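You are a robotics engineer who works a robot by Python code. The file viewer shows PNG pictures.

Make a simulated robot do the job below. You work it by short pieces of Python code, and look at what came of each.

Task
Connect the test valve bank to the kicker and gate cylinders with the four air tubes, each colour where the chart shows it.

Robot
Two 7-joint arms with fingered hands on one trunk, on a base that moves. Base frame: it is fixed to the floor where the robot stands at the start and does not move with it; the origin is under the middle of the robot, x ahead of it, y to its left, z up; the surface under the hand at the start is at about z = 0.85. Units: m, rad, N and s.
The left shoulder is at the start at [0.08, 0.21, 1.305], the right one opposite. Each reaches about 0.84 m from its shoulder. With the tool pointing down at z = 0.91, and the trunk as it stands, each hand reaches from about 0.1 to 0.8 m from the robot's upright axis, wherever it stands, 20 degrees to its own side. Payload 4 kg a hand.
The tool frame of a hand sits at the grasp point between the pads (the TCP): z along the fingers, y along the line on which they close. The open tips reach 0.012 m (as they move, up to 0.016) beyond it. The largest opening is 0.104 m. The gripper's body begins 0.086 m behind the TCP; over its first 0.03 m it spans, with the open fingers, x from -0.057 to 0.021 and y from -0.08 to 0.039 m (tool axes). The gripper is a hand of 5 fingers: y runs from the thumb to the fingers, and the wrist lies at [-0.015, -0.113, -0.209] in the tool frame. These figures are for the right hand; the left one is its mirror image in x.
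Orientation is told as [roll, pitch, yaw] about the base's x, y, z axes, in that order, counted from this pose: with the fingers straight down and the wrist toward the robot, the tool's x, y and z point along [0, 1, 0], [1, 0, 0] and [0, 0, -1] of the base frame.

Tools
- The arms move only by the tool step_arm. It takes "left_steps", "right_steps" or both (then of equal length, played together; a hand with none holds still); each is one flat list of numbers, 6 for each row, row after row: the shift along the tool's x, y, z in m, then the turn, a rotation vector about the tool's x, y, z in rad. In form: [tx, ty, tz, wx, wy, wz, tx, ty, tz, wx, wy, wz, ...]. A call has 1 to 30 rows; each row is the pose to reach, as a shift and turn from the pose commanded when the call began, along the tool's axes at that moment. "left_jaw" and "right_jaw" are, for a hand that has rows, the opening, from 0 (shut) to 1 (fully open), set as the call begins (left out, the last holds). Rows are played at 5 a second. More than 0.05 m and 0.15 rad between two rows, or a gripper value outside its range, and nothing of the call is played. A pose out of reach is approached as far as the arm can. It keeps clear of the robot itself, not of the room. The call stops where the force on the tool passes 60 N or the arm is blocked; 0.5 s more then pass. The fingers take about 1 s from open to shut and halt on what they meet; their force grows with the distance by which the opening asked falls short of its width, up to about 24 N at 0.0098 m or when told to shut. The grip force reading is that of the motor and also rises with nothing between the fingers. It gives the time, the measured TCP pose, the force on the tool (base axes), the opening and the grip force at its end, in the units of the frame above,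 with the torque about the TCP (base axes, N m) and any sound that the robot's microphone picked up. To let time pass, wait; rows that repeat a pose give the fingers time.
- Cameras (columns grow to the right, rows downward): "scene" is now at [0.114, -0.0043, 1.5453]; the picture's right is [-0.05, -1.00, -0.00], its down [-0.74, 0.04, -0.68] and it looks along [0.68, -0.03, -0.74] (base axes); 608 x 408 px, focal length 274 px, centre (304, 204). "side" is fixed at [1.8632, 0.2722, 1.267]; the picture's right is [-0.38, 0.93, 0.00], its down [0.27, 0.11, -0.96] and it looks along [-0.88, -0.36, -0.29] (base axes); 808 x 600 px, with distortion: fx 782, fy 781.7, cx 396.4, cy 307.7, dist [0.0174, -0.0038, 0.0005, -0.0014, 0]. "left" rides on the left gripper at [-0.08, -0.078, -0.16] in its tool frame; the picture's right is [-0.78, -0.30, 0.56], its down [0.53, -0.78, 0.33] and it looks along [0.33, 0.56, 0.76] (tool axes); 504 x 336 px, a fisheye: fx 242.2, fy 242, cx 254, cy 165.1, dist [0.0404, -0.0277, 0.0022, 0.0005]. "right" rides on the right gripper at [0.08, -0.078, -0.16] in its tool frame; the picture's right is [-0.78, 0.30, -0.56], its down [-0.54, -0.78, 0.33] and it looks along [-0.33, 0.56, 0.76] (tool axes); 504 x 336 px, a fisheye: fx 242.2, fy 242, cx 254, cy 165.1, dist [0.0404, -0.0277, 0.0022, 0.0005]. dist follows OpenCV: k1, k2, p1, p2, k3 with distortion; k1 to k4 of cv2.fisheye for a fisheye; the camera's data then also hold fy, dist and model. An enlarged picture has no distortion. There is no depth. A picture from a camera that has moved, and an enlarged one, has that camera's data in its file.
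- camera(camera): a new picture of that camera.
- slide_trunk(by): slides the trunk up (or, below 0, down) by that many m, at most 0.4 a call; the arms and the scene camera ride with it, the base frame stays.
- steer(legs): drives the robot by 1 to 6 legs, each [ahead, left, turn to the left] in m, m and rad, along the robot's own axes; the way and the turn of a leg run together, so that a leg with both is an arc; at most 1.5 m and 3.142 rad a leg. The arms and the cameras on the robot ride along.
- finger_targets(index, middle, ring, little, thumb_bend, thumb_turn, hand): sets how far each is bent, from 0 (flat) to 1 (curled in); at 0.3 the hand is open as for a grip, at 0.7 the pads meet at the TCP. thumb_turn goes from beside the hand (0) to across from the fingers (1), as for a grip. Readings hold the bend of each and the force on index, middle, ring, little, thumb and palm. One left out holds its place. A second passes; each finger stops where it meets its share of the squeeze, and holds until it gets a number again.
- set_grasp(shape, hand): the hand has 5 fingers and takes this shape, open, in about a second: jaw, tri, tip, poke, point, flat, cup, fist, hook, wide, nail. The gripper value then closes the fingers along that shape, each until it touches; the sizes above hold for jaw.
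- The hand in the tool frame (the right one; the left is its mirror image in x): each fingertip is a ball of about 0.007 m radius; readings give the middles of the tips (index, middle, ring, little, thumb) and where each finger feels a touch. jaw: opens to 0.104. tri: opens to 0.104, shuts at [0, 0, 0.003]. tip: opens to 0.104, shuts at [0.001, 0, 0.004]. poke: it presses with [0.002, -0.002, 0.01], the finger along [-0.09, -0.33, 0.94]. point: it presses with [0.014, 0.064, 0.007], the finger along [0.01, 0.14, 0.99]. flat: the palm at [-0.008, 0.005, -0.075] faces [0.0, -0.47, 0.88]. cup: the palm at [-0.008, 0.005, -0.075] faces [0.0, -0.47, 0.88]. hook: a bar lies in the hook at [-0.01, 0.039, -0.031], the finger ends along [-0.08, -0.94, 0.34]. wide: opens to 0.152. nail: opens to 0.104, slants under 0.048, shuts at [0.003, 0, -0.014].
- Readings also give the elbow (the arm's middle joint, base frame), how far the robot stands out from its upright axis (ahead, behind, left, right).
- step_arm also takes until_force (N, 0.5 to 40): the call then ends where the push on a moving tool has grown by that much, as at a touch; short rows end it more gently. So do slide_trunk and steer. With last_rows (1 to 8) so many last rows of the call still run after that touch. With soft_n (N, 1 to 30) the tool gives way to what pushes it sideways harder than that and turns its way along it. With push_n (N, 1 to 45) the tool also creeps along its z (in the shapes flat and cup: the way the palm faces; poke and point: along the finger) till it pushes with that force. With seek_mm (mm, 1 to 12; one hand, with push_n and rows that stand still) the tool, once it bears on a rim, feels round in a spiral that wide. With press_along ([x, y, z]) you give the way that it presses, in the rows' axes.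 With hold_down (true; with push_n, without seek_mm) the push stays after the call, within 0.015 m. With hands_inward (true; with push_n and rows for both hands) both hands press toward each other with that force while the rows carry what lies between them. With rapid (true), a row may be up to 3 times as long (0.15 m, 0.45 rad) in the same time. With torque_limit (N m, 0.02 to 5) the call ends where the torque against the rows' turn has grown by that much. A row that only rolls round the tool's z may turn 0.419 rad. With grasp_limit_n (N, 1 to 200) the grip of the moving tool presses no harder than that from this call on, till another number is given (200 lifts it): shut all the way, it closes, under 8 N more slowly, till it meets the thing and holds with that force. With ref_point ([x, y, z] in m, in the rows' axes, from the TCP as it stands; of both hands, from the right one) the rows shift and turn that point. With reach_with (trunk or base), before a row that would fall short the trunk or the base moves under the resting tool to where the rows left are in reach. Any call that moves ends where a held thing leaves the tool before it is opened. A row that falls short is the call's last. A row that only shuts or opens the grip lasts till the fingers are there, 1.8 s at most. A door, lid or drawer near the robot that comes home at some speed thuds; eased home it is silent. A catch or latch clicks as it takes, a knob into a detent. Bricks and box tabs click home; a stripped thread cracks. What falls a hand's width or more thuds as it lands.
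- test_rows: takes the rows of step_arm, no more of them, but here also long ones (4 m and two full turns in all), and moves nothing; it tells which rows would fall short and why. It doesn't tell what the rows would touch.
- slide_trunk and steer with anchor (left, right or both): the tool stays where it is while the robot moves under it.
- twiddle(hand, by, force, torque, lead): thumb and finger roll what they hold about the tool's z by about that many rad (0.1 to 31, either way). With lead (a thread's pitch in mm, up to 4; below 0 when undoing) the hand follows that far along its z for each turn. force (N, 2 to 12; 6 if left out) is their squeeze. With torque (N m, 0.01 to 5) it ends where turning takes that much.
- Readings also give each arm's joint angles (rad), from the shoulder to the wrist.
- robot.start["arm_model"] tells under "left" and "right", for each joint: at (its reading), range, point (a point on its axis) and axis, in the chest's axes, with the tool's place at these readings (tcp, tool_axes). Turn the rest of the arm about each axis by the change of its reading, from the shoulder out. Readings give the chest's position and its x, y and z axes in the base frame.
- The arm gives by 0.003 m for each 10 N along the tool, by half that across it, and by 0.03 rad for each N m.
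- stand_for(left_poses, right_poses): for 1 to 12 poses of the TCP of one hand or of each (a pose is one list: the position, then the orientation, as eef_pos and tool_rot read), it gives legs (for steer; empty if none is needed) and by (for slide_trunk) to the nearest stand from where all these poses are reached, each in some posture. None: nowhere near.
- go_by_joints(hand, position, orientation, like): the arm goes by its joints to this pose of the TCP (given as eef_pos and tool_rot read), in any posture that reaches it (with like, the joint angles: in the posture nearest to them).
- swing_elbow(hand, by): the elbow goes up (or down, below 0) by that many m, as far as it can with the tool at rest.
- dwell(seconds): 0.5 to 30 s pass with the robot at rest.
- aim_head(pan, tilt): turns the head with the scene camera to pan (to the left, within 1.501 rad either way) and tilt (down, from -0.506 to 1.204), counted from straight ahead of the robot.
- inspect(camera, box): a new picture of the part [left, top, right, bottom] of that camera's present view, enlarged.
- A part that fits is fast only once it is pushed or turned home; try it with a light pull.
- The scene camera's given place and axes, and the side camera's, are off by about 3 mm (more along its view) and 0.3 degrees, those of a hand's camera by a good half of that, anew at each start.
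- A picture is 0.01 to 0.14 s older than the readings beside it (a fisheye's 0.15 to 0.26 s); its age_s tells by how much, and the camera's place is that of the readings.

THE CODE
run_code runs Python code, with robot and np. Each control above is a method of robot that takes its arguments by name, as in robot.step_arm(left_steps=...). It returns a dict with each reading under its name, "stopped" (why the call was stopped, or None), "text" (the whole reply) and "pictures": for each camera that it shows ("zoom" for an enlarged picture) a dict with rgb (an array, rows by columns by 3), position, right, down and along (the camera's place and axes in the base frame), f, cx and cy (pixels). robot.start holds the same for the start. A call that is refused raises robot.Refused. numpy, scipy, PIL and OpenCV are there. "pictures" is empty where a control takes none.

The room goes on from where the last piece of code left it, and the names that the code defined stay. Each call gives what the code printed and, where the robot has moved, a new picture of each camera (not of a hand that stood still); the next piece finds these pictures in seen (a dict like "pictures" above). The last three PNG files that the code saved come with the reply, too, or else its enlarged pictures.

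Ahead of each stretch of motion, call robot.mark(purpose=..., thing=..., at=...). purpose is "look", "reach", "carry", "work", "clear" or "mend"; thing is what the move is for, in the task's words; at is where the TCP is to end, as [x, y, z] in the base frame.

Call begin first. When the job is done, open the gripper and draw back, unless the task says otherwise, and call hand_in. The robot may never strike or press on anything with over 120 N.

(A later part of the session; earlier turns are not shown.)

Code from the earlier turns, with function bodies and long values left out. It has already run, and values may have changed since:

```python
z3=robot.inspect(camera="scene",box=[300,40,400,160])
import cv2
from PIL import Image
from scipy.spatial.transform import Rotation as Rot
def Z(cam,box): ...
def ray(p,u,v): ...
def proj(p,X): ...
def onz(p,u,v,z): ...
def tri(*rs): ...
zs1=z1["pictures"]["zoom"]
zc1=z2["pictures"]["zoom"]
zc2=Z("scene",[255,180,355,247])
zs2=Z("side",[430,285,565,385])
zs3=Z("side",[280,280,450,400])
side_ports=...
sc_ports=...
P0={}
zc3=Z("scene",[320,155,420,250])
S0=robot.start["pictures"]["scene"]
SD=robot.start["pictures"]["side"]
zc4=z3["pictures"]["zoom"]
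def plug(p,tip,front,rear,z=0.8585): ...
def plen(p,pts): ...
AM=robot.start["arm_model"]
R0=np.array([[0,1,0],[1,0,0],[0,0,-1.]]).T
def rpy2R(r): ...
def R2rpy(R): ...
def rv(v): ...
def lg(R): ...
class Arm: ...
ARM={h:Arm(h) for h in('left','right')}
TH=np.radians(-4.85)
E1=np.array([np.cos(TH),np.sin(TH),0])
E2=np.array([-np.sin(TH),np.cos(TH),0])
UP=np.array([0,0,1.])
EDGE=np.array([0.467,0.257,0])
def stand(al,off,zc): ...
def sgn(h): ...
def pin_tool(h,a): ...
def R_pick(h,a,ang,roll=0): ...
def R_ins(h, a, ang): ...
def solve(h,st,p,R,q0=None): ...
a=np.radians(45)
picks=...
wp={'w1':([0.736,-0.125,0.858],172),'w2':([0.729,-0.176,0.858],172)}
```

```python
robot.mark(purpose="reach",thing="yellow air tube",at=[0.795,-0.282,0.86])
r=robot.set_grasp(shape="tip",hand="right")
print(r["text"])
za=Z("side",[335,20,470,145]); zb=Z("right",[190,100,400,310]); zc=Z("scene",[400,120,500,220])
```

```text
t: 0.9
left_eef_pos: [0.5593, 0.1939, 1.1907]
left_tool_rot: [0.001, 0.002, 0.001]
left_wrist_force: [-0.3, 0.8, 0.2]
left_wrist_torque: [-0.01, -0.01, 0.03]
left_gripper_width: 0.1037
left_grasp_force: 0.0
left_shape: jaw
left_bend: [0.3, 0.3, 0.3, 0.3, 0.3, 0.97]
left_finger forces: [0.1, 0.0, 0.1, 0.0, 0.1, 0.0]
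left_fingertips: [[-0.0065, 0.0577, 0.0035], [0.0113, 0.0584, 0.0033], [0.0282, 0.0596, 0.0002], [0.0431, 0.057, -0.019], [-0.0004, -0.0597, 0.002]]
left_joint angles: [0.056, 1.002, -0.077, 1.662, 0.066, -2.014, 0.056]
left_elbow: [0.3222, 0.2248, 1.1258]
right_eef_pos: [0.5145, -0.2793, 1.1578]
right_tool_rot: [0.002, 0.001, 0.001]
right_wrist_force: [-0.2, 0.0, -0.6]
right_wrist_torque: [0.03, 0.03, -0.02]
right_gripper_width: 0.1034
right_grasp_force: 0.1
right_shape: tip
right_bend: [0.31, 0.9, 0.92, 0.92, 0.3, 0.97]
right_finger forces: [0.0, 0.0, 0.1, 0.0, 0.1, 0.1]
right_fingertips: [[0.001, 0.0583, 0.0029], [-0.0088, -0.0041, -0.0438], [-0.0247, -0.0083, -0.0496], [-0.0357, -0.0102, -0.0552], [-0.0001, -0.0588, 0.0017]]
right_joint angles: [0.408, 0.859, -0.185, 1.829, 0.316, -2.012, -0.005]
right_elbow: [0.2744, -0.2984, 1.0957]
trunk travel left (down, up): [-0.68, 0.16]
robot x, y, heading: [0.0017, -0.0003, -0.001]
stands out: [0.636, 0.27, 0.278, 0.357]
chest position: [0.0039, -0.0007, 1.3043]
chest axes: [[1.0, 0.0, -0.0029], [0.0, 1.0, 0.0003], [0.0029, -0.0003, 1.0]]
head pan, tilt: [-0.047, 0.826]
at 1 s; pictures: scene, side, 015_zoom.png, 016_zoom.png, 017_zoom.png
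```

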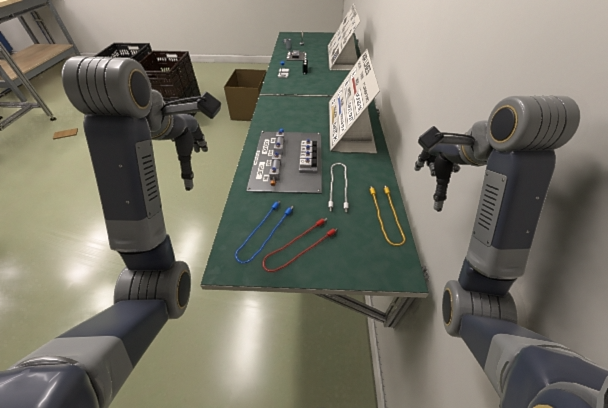

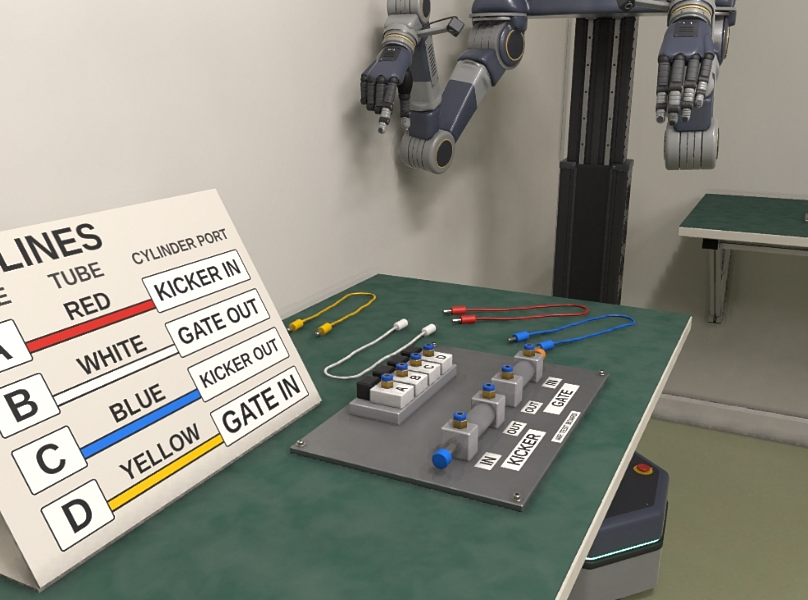

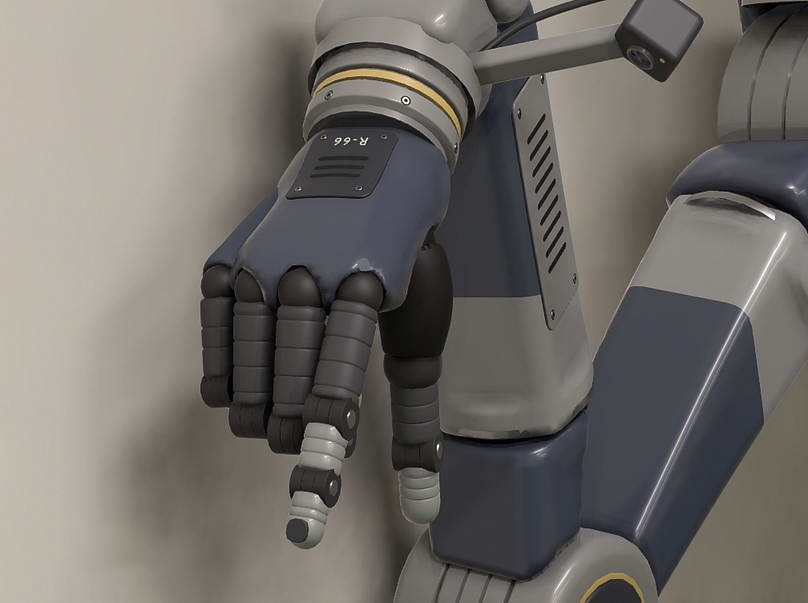

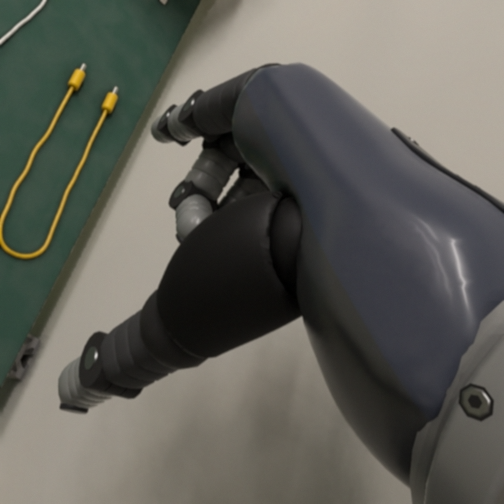

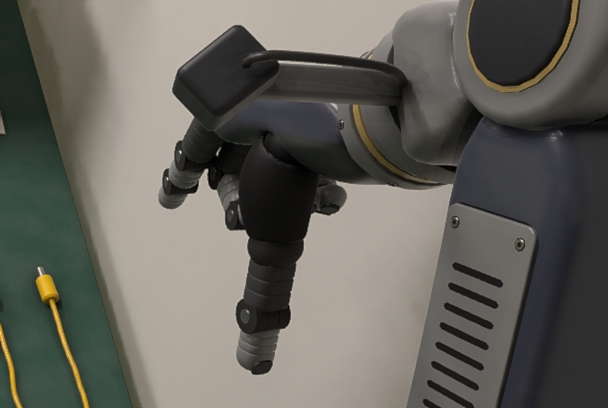

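```python
last=r
def pose(h,r=None):
    r=r or last
    return np.array(r[h+'_eef_pos']),rpy2R(r[h+'_tool_rot'])
p,R=pose('right')
for t in r['right_fingertips']:
    X=p+R@np.array(t); print(t,proj(za,X),proj(zb,X),proj(zc,X))
def ontool(pic,u,v,y):
    o,d=ray(pic,u,v); o=R.T@(o-p); d=R.T@d; return o+d*(y-o[1])/d[1]
for n,uv,y in [('idx tip',(303,531),0.058),('thumb tip',(419,505),-0.059),('mid pip',(288,433),0.03),('ring pip',(248,417),0.028),('lit pip',(217,389),0.022),('lit mcp',(218,280),0.015),('idx mcp',(360,290),0.025)]:
    print(n,ontool(za,*uv,y))
print(proj(seen['right'] if 'right' in seen else robot.start['pictures']['right'],p+R@np.array([0,0,0.003])))
for aa in (30,35,40,45,50):
    A=np.radians(aa); dn=np.array([-np.sin(A),0,np.cos(A)])
    print(aa,[round(float(np.dot(x,dn)),4) for x in ([0.001,0,0.004],[-0.011,0,-0.033],[-0.026,0,-0.038],[-0.039,0,-0.048])])
```

```text
[0.001, 0.0583, 0.0029] [318.4719 547.0609] [161.4275 124.3803] [171.8865 188.687 ]
[-0.0088, -0.0041, -0.0438] [358.6542 406.5172] [214.6641 228.4157] [265.7503 195.918 ]
[-0.0247, -0.0083, -0.0496] [323.9084 389.5221] [257.5245 258.0758] [307.0711 191.1145]
[-0.0357, -0.0102, -0.0552] [299.0064 373.6322] [291.7508 275.5844] [336.7613 183.6675]
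[-0.0001, -0.0588, 0.0017] [433.0548 520.8891] [ 74.6485 380.8902] [256.8074 346.1959]
idx tip [-0.0052  0.058  -0.0026]
thumb tip [-0.0061 -0.059  -0.0041]
mid pip [-0.023   0.03   -0.0355]
ring pip [-0.04    0.028  -0.0409]
lit pip [-0.0552  0.022  -0.0505]
lit mcp [-0.0574  0.015  -0.0894]
idx mcp [ 0.0039  0.025  -0.0863]
[246.1357 210.609 ]
30 [0.003, -0.0231, -0.0199, -0.0221]
35 [0.0027, -0.0207, -0.0162, -0.0169]
40 [0.0024, -0.0182, -0.0124, -0.0117]
45 [0.0021, -0.0156, -0.0085, -0.0064]
50 [0.0018, -0.0128, -0.0045, -0.001]
at 1 s; pictures: none, as the robot has not moved
```

```python
zd=Z("side",[520,130,700,330])
a=np.radians(38)
for st_ in [(0.42,0.18,1.305),(0.42,0.15,1.305),(0.42,0.18,1.26),(0.46,0.18,1.26),(0.42,0.2,1.24)]:
    st=stand(*st_); print(st_,st[0])
    for k,(p_,an) in picks.items():
        q,e,m,P=solve('right',st,p_,R_pick('right',a,np.radians(an))); print('  ',k,q.round(2),round(e,3),round(m,2),'elbow z',round(P[3][2]+st[0][2],2))
    for k,(p_,an) in wp.items():
        q,e,m,P=solve('left',st,p_,R_pick('left',a,np.radians(an))); print('  ',k,q.round(2),round(e,3),round(m,2),'elbow z',round(P[3][2]+st[0][2],2))
    for k in P0:
        s=''
        for an in (25,55,85,115):
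            q,e,m,P=solve('right',st,P0[k]+0.02*UP,R_ins('right',a,np.radians(an))); s+=f' | {an}: {e:.3f} {m:.2f} {P[3][2]+st[0][2]:.2f}'
        print('  ',k,s)
poses=[list(picks[k][0])+list(R2rpy(R_pick('right',a,np.radians(picks[k][1])))) for k in ('y1','y2','b1','r2')]+[list(P0[k]+0.02*UP)+list(R2rpy(R_ins('right',a,np.radians(70)))) for k in ('A','D','GI','KI')]
print(robot.stand_for(right_poses=[[float(x) for x in q] for q in poses])["text"])
```

```text
(0.42, 0.18, 1.305) [0.9007 0.4008 1.305 ]
   y1 [-0.02  0.91 -0.04  0.27  0.99 -0.7  -0.43] 0.0 0.24 elbow z 1.11
   y2 [-0.01  1.18  0.1   0.03  1.04 -0.59 -0.67] 0.173 0.0 elbow z 1.17
   b1 [ 0.27 -0.62 -0.13  1.92  0.49 -0.52  0.18] 0.0 0.54 elbow z 1.07
   b2 [ 0.33 -0.44 -0.12  1.84  0.51 -0.65  0.17] 0.0 0.71 elbow z 1.04
   r1 [ 0.3  -0.13 -0.29  1.63 -0.27 -0.65  1.22] 0.0 0.93 elbow z 1.01
   r2 [ 0.29 -0.   -0.17  1.53 -0.1  -0.65  1.04] 0.0 1.03 elbow z 1.01
   w1 [-0.42  0.4  -0.09  1.07  0.36 -0.63  0.5 ] 0.0 1.04 elbow z 1.02
   w2 [-0.4   0.58 -0.06  0.82  0.46 -0.58  0.36] 0.0 0.78 elbow z 1.04
   A  | 25: 0.000 0.49 1.12 | 55: 0.000 0.80 1.06 | 85: 0.000 1.16 1.03 | 115: 0.000 1.21 1.03
   B  | 25: 0.000 0.44 1.08 | 55: 0.000 0.82 1.04 | 85: 0.000 1.05 1.01 | 115: 0.000 1.08 1.02
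   C  | 25: 0.000 0.43 1.06 | 55: 0.000 0.87 1.02 | 85: 0.000 0.95 1.01 | 115: 0.000 0.95 1.01
   D  | 25: 0.000 0.44 1.04 | 55: 0.000 0.96 1.01 | 85: 0.000 0.86 1.01 | 115: 0.000 0.83 1.01
   KI  | 25: 0.000 0.20 1.15 | 55: 0.000 0.55 1.07 | 85: 0.000 1.03 1.03 | 115: 0.000 1.06 1.02
   KO  | 25: 0.000 0.21 1.06 | 55: 0.000 0.56 1.02 | 85: 0.000 0.86 1.01 | 115: 0.000 0.82 1.01
   GO  | 25: 0.000 0.22 1.02 | 55: 0.000 0.68 1.01 | 85: 0.000 0.68 1.02 | 115: 0.000 0.70 1.02
   GI  | 25: 0.000 0.28 1.01 | 55: 0.000 0.66 1.04 | 85: 0.000 0.52 1.05 | 115: 0.000 0.61 1.03
(0.42, 0.15, 1.305) [0.8982 0.371  1.305 ]
   y1 [ 0.01  0.73 -0.12  0.58  0.92 -0.76 -0.26] 0.0 0.55 elbow z 1.07
   y2 [-0.03  1.17  0.1   0.03  1.1  -0.58 -0.74] 0.182 0.0 elbow z 1.17
   b1 [ 0.23 -0.72 -0.09  1.96  0.59 -0.47  0.08] 0.0 0.43 elbow z 1.09
   b2 [ 0.33 -0.54 -0.08  1.89  0.59 -0.62  0.07] 0.0 0.61 elbow z 1.06
   r1 [ 0.37 -0.24 -0.32  1.71 -0.26 -0.61  1.15] 0.0 0.85 elbow z 1.02
   r2 [ 0.34 -0.1  -0.19  1.62 -0.07 -0.63  0.98] 0.0 0.95 elbow z 1.01
   w1 [-0.44  0.31 -0.11  1.19  0.3  -0.64  0.57] 0.0 1.16 elbow z 1.01
   w2 [-0.42  0.48 -0.08  0.97  0.4  -0.61  0.45] 0.0 0.94 elbow z 1.03
   A  | 25: 0.000 0.42 1.11 | 55: 0.000 0.73 1.05 | 85: 0.000 1.09 1.02 | 115: 0.000 1.12 1.02
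   B  | 25: 0.000 0.38 1.07 | 55: 0.000 0.76 1.03 | 85: 0.000 0.98 1.01 | 115: 0.000 1.03 1.01
   C  | 25: 0.000 0.37 1.05 | 55: 0.000 0.82 1.02 | 85: 0.000 0.88 1.01 | 115: 0.000 0.94 1.01
   D  | 25: 0.000 0.39 1.03 | 55: 0.000 0.92 1.01 | 85: 0.000 0.79 1.01 | 115: 0.000 0.80 1.00
   KI  | 25: 0.000 0.26 1.14 | 55: 0.000 0.49 1.06 | 85: 0.000 0.97 1.03 | 115: 0.000 1.00 1.01
   KO  | 25: 0.000 0.16 1.05 | 55: 0.000 0.50 1.02 | 85: 0.000 0.82 1.01 | 115: 0.000 0.76 1.01
   GO  | 25: 0.000 0.16 1.02 | 55: 0.000 0.62 1.01 | 85: 0.000 0.65 1.04 | 115: 0.000 0.64 1.02
   GI  | 25: 0.000 0.21 1.01 | 55: 0.000 0.63 1.05 | 85: 0.000 0.48 1.07 | 115: 0.000 0.54 1.04
(0.42, 0.18, 1.26) [0.9007 0.4008 1.26  ]
   y1 [ 0.    0.85 -0.08  0.54  0.85 -0.82 -0.2 ] 0.0 0.5 elbow z 1.05
   y2 [-0.02  1.3   0.11  0.03  1.01 -0.59 -0.65] 0.242 0.0 elbow z 1.16
   b1 [ 0.27 -0.64 -0.14  2.08  0.39 -0.64  0.3 ] 0.0 0.49 elbow z 1.03
   b2 [ 0.32 -0.44 -0.13  1.99  0.42 -0.77  0.29] 0.0 0.57 elbow z 1.0
   r1 [ 0.24 -0.11 -0.25  1.77 -0.24 -0.8   1.19] 0.0 0.79 elbow z 0.96
   r2 [ 0.26  0.01 -0.15  1.67 -0.08 -0.8   1.02] 0.0 0.9 elbow z 0.96
   w1 [-0.44  0.41 -0.06  1.21  0.3  -0.77  0.56] 0.0 1.18 elbow z 0.98
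   w2 [-0.41  0.58 -0.03  0.97  0.38 -0.72  0.45] 0.0 0.94 elbow z 1.0
   A  | 25: 0.000 0.40 1.07 | 55: 0.000 0.71 1.02 | 85: 0.000 1.06 0.99 | 115: 0.000 1.11 0.99
   B  | 25: 0.000 0.36 1.04 | 55: 0.000 0.72 1.00 | 85: 0.000 0.94 0.97 | 115: 0.000 1.02 0.98
   C  | 25: 0.000 0.36 1.01 | 55: 0.000 0.76 0.98 | 85: 0.000 0.84 0.96 | 115: 0.000 0.95 0.97
   D  | 25: 0.000 0.38 0.99 | 55: 0.000 0.83 0.97 | 85: 0.000 0.75 0.96 | 115: 0.000 0.89 0.97
   KI  | 25: 0.000 0.27 1.10 | 55: 0.000 0.48 1.03 | 85: 0.000 0.92 0.99 | 115: 0.000 0.95 0.98
   KO  | 25: 0.000 0.17 1.01 | 55: 0.000 0.48 0.98 | 85: 0.000 0.74 0.96 | 115: 0.000 0.71 0.96
   GO  | 25: 0.000 0.17 0.98 | 55: 0.000 0.57 0.96 | 85: 0.000 0.56 0.97 | 115: 0.000 0.58 0.97
   GI  | 25: 0.000 0.20 0.96 | 55: 0.000 0.53 0.99 | 85: 0.000 0.38 1.01 | 115: 0.000 0.48 0.98
(0.46, 0.18, 1.26) [0.9406 0.3975 1.26  ]
   y1 [ 0.07  0.85 -0.06  0.53  0.87 -0.87 -0.28] 0.0 0.5 elbow z 1.05
   y2 [ 0.05  1.3   0.12  0.03  1.   -0.64 -0.69] 0.242 0.0 elbow z 1.16
   b1 [ 0.38 -0.6  -0.03  2.07  0.62 -0.77  0.04] 0.0 0.5 elbow z 1.02
   b2 [ 0.41 -0.4  -0.03  1.97  0.59 -0.88  0.1 ] 0.0 0.59 elbow z 0.99
   r1 [ 0.31 -0.1  -0.17  1.77 -0.07 -0.78  0.98] 0.0 0.8 elbow z 0.96
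   r2 [ 0.33  0.04 -0.08  1.64  0.07 -0.8   0.83] 0.0 0.92 elbow z 0.96
   w1 [-0.51  0.48 -0.09  1.12  0.22 -0.72  0.68] 0.0 1.08 elbow z 0.99
   w2 [-0.48  0.65 -0.05  0.87  0.31 -0.66  0.56] 0.0 0.83 elbow z 1.01
   A  | 25: 0.000 0.36 1.04 | 55: 0.000 0.72 1.00 | 85: 0.000 0.94 0.97 | 115: 0.000 1.02 0.98
   B  | 25: 0.000 0.36 1.01 | 55: 0.000 0.77 0.98 | 85: 0.000 0.84 0.96 | 115: 0.000 0.95 0.97
   C  | 25: 0.000 0.38 0.99 | 55: 0.000 0.83 0.97 | 85: 0.000 0.75 0.96 | 115: 0.000 0.89 0.97
   D  | 25: 0.000 0.41 0.98 | 55: 0.000 0.78 0.96 | 85: 0.000 0.68 0.96 | 115: 0.000 0.77 0.96
   KI  | 25: 0.000 0.18 1.05 | 55: 0.000 0.47 1.00 | 85: 0.000 0.90 0.98 | 115: 0.000 0.83 0.96
   KO  | 25: 0.000 0.17 0.99 | 55: 0.000 0.52 0.97 | 85: 0.000 0.63 0.97 | 115: 0.000 0.62 0.96
   GO  | 25: 0.000 0.18 0.97 | 55: 0.000 0.67 0.96 | 85: 0.000 0.47 0.99 | 115: 0.000 0.52 0.97
   GI  | 25: 0.000 0.29 0.96 | 55: 0.000 0.44 1.01 | 85: 0.000 0.33 1.02 | 115: 0.000 0.47 0.98
(0.42, 0.2, 1.24) [0.9024 0.4208 1.24  ]
   y1 [-0.01  0.95 -0.05  0.43  0.84 -0.82 -0.22] 0.0 0.39 elbow z 1.05
   y2 [-0.01  1.38  0.14  0.03  0.98 -0.59 -0.65] 0.307 0.0 elbow z 1.16
   b1 [ 0.26 -0.55 -0.16  2.11  0.3  -0.74  0.41] 0.0 0.45 elbow z 1.0
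   b2 [ 0.3  -0.35 -0.14  2.01  0.35 -0.85  0.39] 0.0 0.55 elbow z 0.97
   r1 [ 0.19 -0.02 -0.21  1.77 -0.22 -0.88  1.19] 0.0 0.8 elbow z 0.94
   r2 [ 0.22  0.1  -0.12  1.65 -0.09 -0.87  1.04] 0.0 0.91 elbow z 0.94
   w1 [-0.43  0.48 -0.04  1.18  0.31 -0.82  0.54] 0.0 1.15 elbow z 0.97
   w2 [-0.41  0.65 -0.01  0.93  0.38 -0.76  0.43] 0.0 0.89 elbow z 0.99
   A  | 25: 0.000 0.42 1.07 | 55: 0.000 0.71 1.01 | 85: 0.000 1.07 0.98 | 115: 0.000 1.14 0.99
   B  | 25: 0.000 0.37 1.03 | 55: 0.000 0.72 0.99 | 85: 0.000 0.95 0.96 | 115: 0.000 1.05 0.97
   C  | 25: 0.000 0.37 1.00 | 55: 0.000 0.75 0.97 | 85: 0.000 0.85 0.95 | 115: 0.000 0.98 0.96
   D  | 25: 0.000 0.38 0.98 | 55: 0.000 0.80 0.96 | 85: 0.000 0.76 0.94 | 115: 0.000 0.90 0.95
   KI  | 25: 0.000 0.27 1.09 | 55: 0.000 0.48 1.01 | 85: 0.000 0.91 0.98 | 115: 0.000 0.95 0.97
   KO  | 25: 0.000 0.18 1.00 | 55: 0.000 0.48 0.96 | 85: 0.000 0.73 0.94 | 115: 0.000 0.71 0.94
   GO  | 25: 0.000 0.19 0.96 | 55: 0.000 0.56 0.95 | 85: 0.000 0.54 0.95 | 115: 0.000 0.58 0.94
   GI  | 25: 0.000 0.22 0.94 | 55: 0.000 0.50 0.96 | 85: 0.000 0.36 0.97 | 115: 0.000 0.48 0.95
legs: [[0.525, 0.375, 0.0]]
by: -0.1
at 1 s; pictures: scene, side, 019_zoom.png
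```

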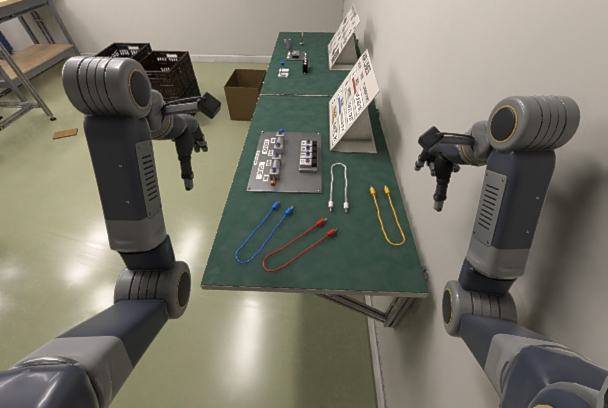

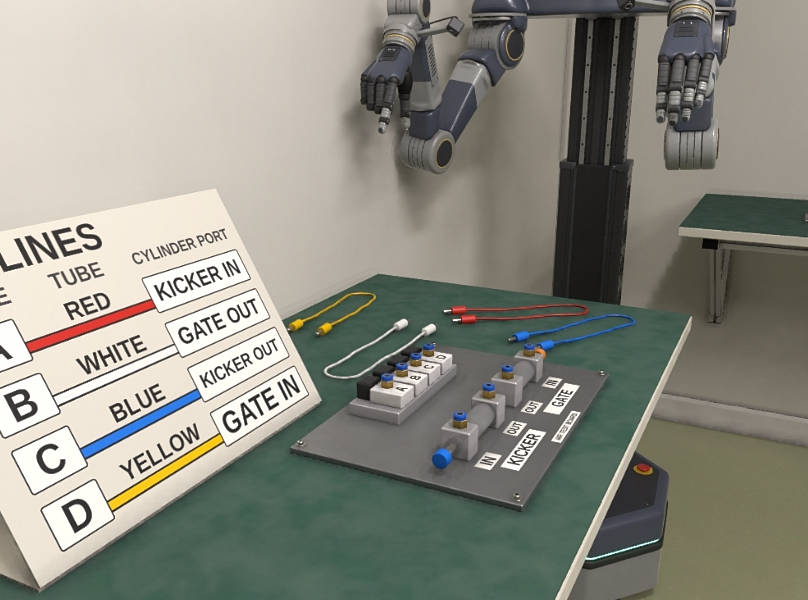

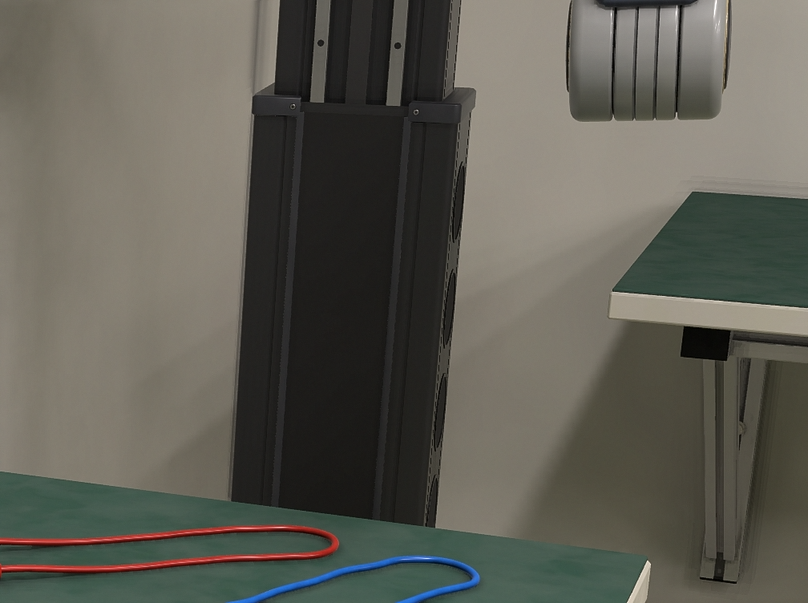

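```python
def ony(pic,u,v,y):
    o,d=ray(pic,u,v); return o+d*(y-o[1])/d[1]
c=ony(zd,355,108,0.0); print(c)
def onx(pic,u,v,x):
    o,d=ray(pic,u,v); return o+d*(x-o[0])/d[0]
print(onx(zd,253,100,c[0]),onx(zd,462,108,c[0]), ony(zd,476,92,onx(zd,462,108,c[0])[1]))
print('base front',onz(SD,540+145/3.015,400+(478-13)/3.015,0.25),onz(SD,540+360/3.015,400+420/3.015,0.25))
for st_ in [(0.42,0.13,1.305),(0.42,0.12,1.305),(0.42,0.14,1.29)]:
    st=stand(*st_); print(st_,st[0])
    for k,(p_,an) in picks.items():
        q,e,m,P=solve('right',st,p_,R_pick('right',a,np.radians(an))); print('  ',k,q.round(2),round(e,3),round(m,2),'elbow z',round(P[3][2]+st[0][2],2))
    for k in P0:
        s=''
        for an in (55,70,85,115):
            q,e,m,P=solve('right',st,P0[k]+0.02*UP,R_ins('right',a,np.radians(an))); s+=f' | {an}: {e:.3f} {m:.2f} {(st[1]@P[3]+st[0]).round(2)}'
        print('  ',k,s)
```

```text
[-0.0155  0.      1.0458]
[-0.0155 -0.0791  1.0485] [-0.0155  0.0799  1.0495] [-0.1101  0.0799  1.0516]
base front [0.3399 0.1002 0.25  ] [0.2215 0.2393 0.25  ]
(0.42, 0.13, 1.305) [0.8965 0.351  1.305 ]
   y1 [ 0.04  0.64 -0.15  0.73  0.88 -0.79 -0.2 ] 0.0 0.7 elbow z 1.05
   y2 [-0.03  0.93 -0.04  0.25  1.   -0.69 -0.44] 0.0 0.22 elbow z 1.11
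   b1 [ 0.21 -0.8  -0.06  1.97  0.68 -0.42  0.01] 0.0 0.36 elbow z 1.11
   b2 [ 0.32 -0.61 -0.06  1.92  0.66 -0.59  0.  ] 0.0 0.54 elbow z 1.07
   r1 [ 0.41 -0.31 -0.32  1.76 -0.24 -0.58  1.09] 0.0 0.8 elbow z 1.03
   r2 [ 0.38 -0.17 -0.2   1.67 -0.05 -0.62  0.93] 0.0 0.89 elbow z 1.01
   A  | 55: 0.000 0.69 [0.75 0.16 1.04] | 70: 0.000 0.95 [0.7  0.18 1.03] | 85: 0.000 1.05 [0.68 0.21 1.02] | 115: 0.000 1.06 [0.66 0.22 1.01]
   B  | 55: 0.000 0.72 [0.71 0.18 1.03] | 70: 0.000 1.02 [0.68 0.22 1.01] | 85: 0.000 0.94 [0.66 0.26 1.01] | 115: 0.000 0.97 [0.66 0.26 1.01]
   C  | 55: 0.000 0.78 [0.68 0.22 1.01] | 70: 0.000 0.90 [0.66 0.28 1.01] | 85: 0.000 0.83 [0.67 0.32 1.01] | 115: 0.000 0.90 [0.67 0.29 1.01]
   D  | 55: 0.000 0.90 [0.66 0.27 1.01] | 70: 0.000 0.80 [0.67 0.34 1.01] | 85: 0.000 0.75 [0.68 0.36 1.01] | 115: 0.000 0.79 [0.68 0.32 1.01]
   KI  | 55: 0.000 0.45 [0.82 0.18 1.06] | 70: 0.000 0.65 [0.77 0.18 1.04] | 85: 0.000 0.92 [0.72 0.18 1.03] | 115: 0.000 0.97 [0.67 0.24 1.01]
   KO  | 55: 0.000 0.45 [0.73 0.22 1.02] | 70: 0.000 0.75 [0.68 0.24 1.01] | 85: 0.000 0.81 [0.66 0.34 1.01] | 115: 0.000 0.73 [0.66 0.36 1.01]
   GO  | 55: 0.000 0.81 [0.7  0.39 1.02] | 70: 0.000 0.73 [0.67 0.41 1.03] | 85: 0.000 0.63 [0.66 0.44 1.04] | 115: 0.000 0.60 [0.64 0.41 1.03]
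   GI  | 55: 0.000 0.60 [0.65 0.46 1.06] | 70: 0.000 0.42 [0.67 0.5  1.09] | 85: 0.000 0.46 [0.62 0.49 1.08] | 115: 0.000 0.50 [0.63 0.45 1.05]
(0.42, 0.12, 1.305) [0.8956 0.3411 1.305 ]
   y1 [ 0.05  0.6  -0.16  0.8   0.86 -0.8  -0.17] 0.0 0.76 elbow z 1.05
   y2 [-0.02  0.85 -0.07  0.38  0.96 -0.71 -0.36] 0.0 0.35 elbow z 1.09
   b1 [ 0.19 -0.83 -0.05  1.98  0.72 -0.4  -0.03] 0.0 0.32 elbow z 1.12
   b2 [ 0.31 -0.65 -0.04  1.94  0.69 -0.58 -0.04] 0.0 0.5 elbow z 1.08
   r1 [ 0.43 -0.35 -0.32  1.78 -0.22 -0.56  1.06] 0.0 0.78 elbow z 1.03
   r2 [ 0.4  -0.21 -0.2   1.7  -0.03 -0.61  0.9 ] 0.0 0.87 elbow z 1.02
   A  | 55: 0.000 0.67 [0.75 0.15 1.04] | 70: 0.000 0.93 [0.7  0.17 1.03] | 85: 0.000 1.03 [0.67 0.21 1.01] | 115: 0.000 1.03 [0.66 0.22 1.01]
   B  | 55: 0.000 0.70 [0.71 0.18 1.03] | 70: 0.000 1.01 [0.67 0.21 1.01] | 85: 0.000 0.92 [0.66 0.26 1.01] | 115: 0.000 0.94 [0.66 0.26 1.01]
   C  | 55: 0.000 0.77 [0.68 0.21 1.01] | 70: 0.000 0.89 [0.66 0.27 1.01] | 85: 0.000 0.81 [0.67 0.32 1.01] | 115: 0.000 0.87 [0.67 0.29 1.01]
   D  | 55: 0.000 0.89 [0.66 0.27 1.01] | 70: 0.000 0.78 [0.67 0.34 1.01] | 85: 0.000 0.73 [0.67 0.36 1.01] | 115: 0.000 0.79 [0.68 0.32 1.01]
   KI  | 55: 0.000 0.43 [0.82 0.17 1.06] | 70: 0.000 0.63 [0.77 0.17 1.04] | 85: 0.000 0.89 [0.72 0.17 1.03] | 115: 0.000 0.96 [0.67 0.24 1.01]
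   KO  | 55: 0.000 0.43 [0.73 0.21 1.02] | 70: 0.000 0.71 [0.68 0.23 1.01] | 85: 0.000 0.80 [0.66 0.35 1.01] | 115: 0.000 0.71 [0.65 0.35 1.01]
   GO  | 55: 0.000 0.80 [0.7  0.39 1.02] | 70: 0.000 0.73 [0.66 0.41 1.03] | 85: 0.000 0.63 [0.65 0.44 1.05] | 115: 0.000 0.58 [0.63 0.4  1.03]
   GI  | 55: 0.000 0.59 [0.64 0.45 1.06] | 70: 0.000 0.38 [0.66 0.5  1.1 ] | 85: 0.000 0.44 [0.62 0.48 1.09] | 115: 0.000 0.49 [0.62 0.45 1.06]
(0.42, 0.14, 1.29) [0.8973 0.361  1.29  ]
   y1 [ 0.03  0.68 -0.14  0.72  0.86 -0.81 -0.17] 0.0 0.69 elbow z 1.04
   y2 [-0.03  0.97 -0.02  0.22  0.97 -0.7  -0.42] 0.0 0.19 elbow z 1.1
   b1 [ 0.23 -0.78 -0.08  2.02  0.59 -0.48  0.09] 0.0 0.38 elbow z 1.09
   b2 [ 0.33 -0.59 -0.07  1.96  0.59 -0.64  0.08] 0.0 0.56 elbow z 1.05
   r1 [ 0.37 -0.27 -0.31  1.79 -0.24 -0.65  1.12] 0.0 0.78 elbow z 1.01
   r2 [ 0.35 -0.14 -0.19  1.7  -0.06 -0.67  0.96] 0.0 0.87 elbow z 1.0
   A  | 55: 0.000 0.68 [0.75 0.16 1.03] | 70: 0.000 0.94 [0.71 0.18 1.02] | 85: 0.000 1.03 [0.68 0.21 1.  ] | 115: 0.000 1.05 [0.66 0.22 1.  ]
   B  | 55: 0.000 0.71 [0.71 0.19 1.01] | 70: 0.000 0.99 [0.68 0.22 1.  ] | 85: 0.000 0.92 [0.67 0.26 0.99] | 115: 0.000 0.96 [0.66 0.26 0.99]
   C  | 55: 0.000 0.77 [0.69 0.22 1.  ] | 70: 0.000 0.88 [0.67 0.27 0.99] | 85: 0.000 0.81 [0.67 0.31 0.99] | 115: 0.000 0.89 [0.66 0.29 0.99]
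   D  | 55: 0.000 0.87 [0.67 0.27 0.99] | 70: 0.000 0.78 [0.67 0.33 0.99] | 85: 0.000 0.73 [0.68 0.35 0.99] | 115: 0.000 0.83 [0.67 0.31 0.99]
   KI  | 55: 0.000 0.45 [0.82 0.19 1.05] | 70: 0.000 0.65 [0.77 0.18 1.03] | 85: 0.000 0.91 [0.72 0.19 1.02] | 115: 0.000 0.95 [0.68 0.24 1.  ]
   KO  | 55: 0.000 0.45 [0.73 0.22 1.  ] | 70: 0.000 0.73 [0.68 0.24 1.  ] | 85: 0.000 0.78 [0.66 0.33 0.99] | 115: 0.000 0.71 [0.66 0.36 1.  ]
   GO  | 55: 0.000 0.55 [0.67 0.27 0.99] | 70: 0.000 0.70 [0.67 0.41 1.01] | 85: 0.000 0.60 [0.66 0.44 1.02] | 115: 0.000 0.57 [0.65 0.41 1.01]
   GI  | 55: 0.000 0.59 [0.65 0.46 1.04] | 70: 0.000 0.48 [0.66 0.5  1.07] | 85: 0.000 0.42 [0.63 0.49 1.06] | 115: 0.000 0.48 [0.65 0.45 1.03]
at 1 s; pictures: none, as the robot has not moved
```

```python
tgt=stand(0.42,0.135,0)[0]; x0,y0,h0=last['robot x, y, heading']
th=(TH-np.pi/2)-h0
M=np.array([[np.sin(th),-(1-np.cos(th))],[1-np.cos(th),np.sin(th)]])/th
d=rv(UP*-h0)[:2,:2]@(tgt[:2]-[x0,y0]); ab=np.linalg.solve(M,d); print(ab,th)
robot.mark(purpose="reach",thing="yellow air tube",at=[0.575,-0.13,1.158])
last=robot.steer(legs=[[float(ab[0]),float(ab[1]),float(th)]])
print(last["text"])
```

```text
[0.3853 1.012 ] -1.6544447955166217
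t: 6.6
left_eef_pos: [1.0433, -0.2145, 1.1903]
left_tool_rot: [0.001, 0.003, -1.655]
left_wrist_force: [0.0, -0.5, -0.1]
left_wrist_torque: [-0.04, -0.03, 0.02]
left_gripper_width: 0.1037
left_grasp_force: 0.1
left_shape: jaw
left_bend: [0.3, 0.3, 0.3, 0.3, 0.3, 0.97]
left_finger forces: [0.0, 0.0, 0.1, 0.0, 0.1, 0.0]
left_fingertips: [[-0.0065, 0.0577, 0.0035], [0.0113, 0.0584, 0.0033], [0.0282, 0.0596, 0.0002], [0.0431, 0.057, -0.019], [-0.0004, -0.0597, 0.002]]
left_joint angles: [0.054, 1.004, -0.077, 1.662, 0.066, -2.014, 0.058]
left_elbow: [1.0952, 0.0169, 1.1254]
right_eef_pos: [0.577, -0.1286, 1.1573]
right_tool_rot: [0.002, 0.001, -1.655]
right_wrist_force: [-0.1, 0.1, 0.0]
right_wrist_torque: [-0.01, -0.03, 0.0]
right_gripper_width: 0.1039
right_grasp_force: 0.1
right_shape: tip
right_bend: [0.3, 0.93, 0.95, 0.96, 0.3, 0.97]
right_finger forces: [0.1, 0.1, 0.0, 0.1, 0.0, 0.0]
right_fingertips: [[-0.0005, 0.0583, 0.0022], [-0.0088, -0.0037, -0.0472], [-0.0247, -0.0067, -0.0545], [-0.0359, -0.0074, -0.0605], [0.0007, -0.0603, 0.0024]]
right_joint angles: [0.408, 0.857, -0.185, 1.831, 0.316, -2.014, -0.005]
right_elbow: [0.5792, 0.1076, 1.0958]
trunk travel left (down, up): [-0.68, 0.16]
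robot x, y, heading: [0.9008, 0.3584, -1.658]
stands out: [0.635, 0.27, 0.277, 0.357]
chest position: [0.8997, 0.3562, 1.3051]
chest axes: [[-0.0849, -0.9964, -0.0026], [0.9964, -0.0849, 0.0009], [-0.0011, -0.0025, 1.0]]
head pan, tilt: [-0.047, 0.826]
cut short: leg 1
at 7 s; pictures: scene, right, left, side
```

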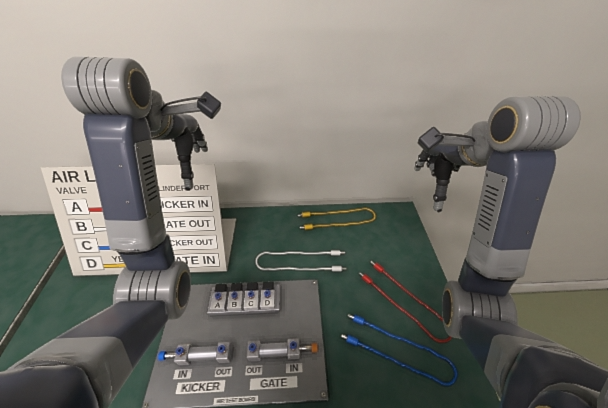

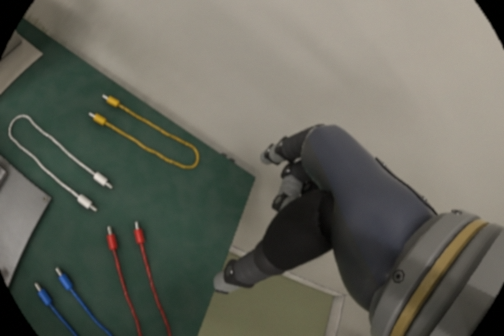

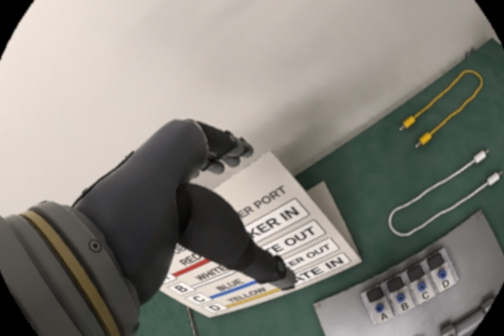

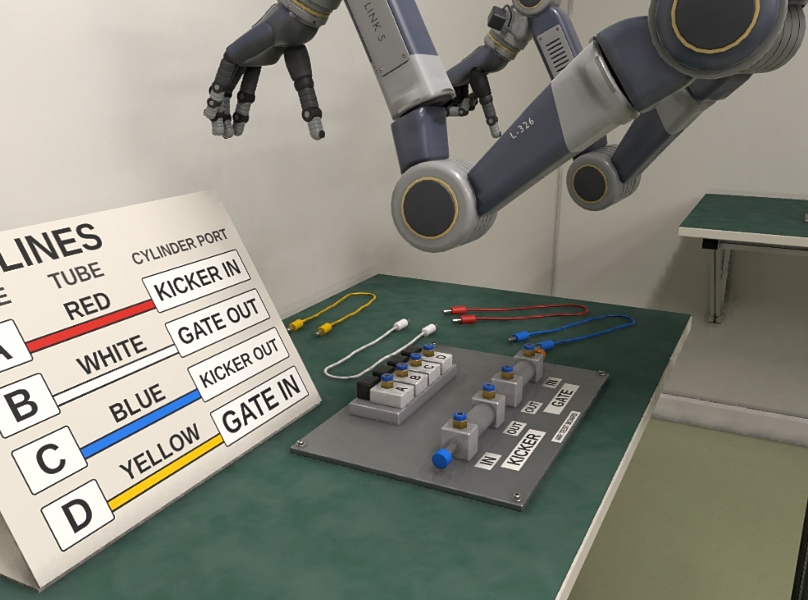

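```python
print(last['stopped'])
V1=dict(seen)
def Zat(cam,X,pic=None,k=6.0):
    pic=pic or CUR[cam]
    h,w=pic['rgb'].shape[:2]; u,v=proj(pic,X); bw,bh=w/k/2,h/k/2
    u=min(max(u,bw),w-bw); v=min(max(v,bh),h-bh)
    return Z(cam,[round(u-bw),round(v-bh),round(u+bw),round(v+bh)])
CUR=dict(seen)
s1a=Z("scene",[195,268,296,336]); s1b=Z("scene",[150,320,251,388]); s1c=Z("scene",[235,320,336,388])
s1d=Z("scene",[285,200,386,268]); s1e=Z("scene",[315,240,416,308]); s1f=Z("scene",[315,290,416,358])
l1a=Z("left",[365,250,455,325]); l1b=Z("left",[385,95,469,165]); l1c=Z("left",[430,130,504,200])
r1a=Z("right",[70,80,154,140]); r1b=Z("right",[60,160,160,255]); r1c=Z("right",[15,255,99,315])
def sheet(ims,name,cols=2):
    ims=[i['rgb'] if isinstance(i,dict) else i for i in ims]
    H=max(i.shape[0] for i in ims);W=max(i.shape[1] for i in ims); rows=-(-len(ims)//cols)
    S=np.zeros((rows*H,cols*W,3),np.uint8)
    for n,i in enumerate(ims): S[n//cols*H:n//cols*H+i.shape[0],n%cols*W:n%cols*W+i.shape[1]]=i
    Image.fromarray(S).save(name); print(name,'cell',W,H)
sheet([s1a,s1b,s1c,s1d,s1e,s1f],'a.png'); sheet([l1a,l1b,l1c,r1a,r1b,r1c],'b.png',3)
print({k:v for k,v in l1a.items() if k!='rgb'})
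```

```text
None
a.png cell 608 408
b.png cell 504 504
{'position': array([ 0.9706, -0.131 ,  1.3523]), 'right': array([-0.7473,  0.3618, -0.5574]), 'down': array([ 0.5992,  0.7296, -0.3296]), 'along': array([ 0.2875, -0.5803, -0.7619]), 'f': 600.6, 'cx': -306.8, 'cy': -188.3, 'age_s': 0.184}
at 7 s; pictures: a.png, b.png
```

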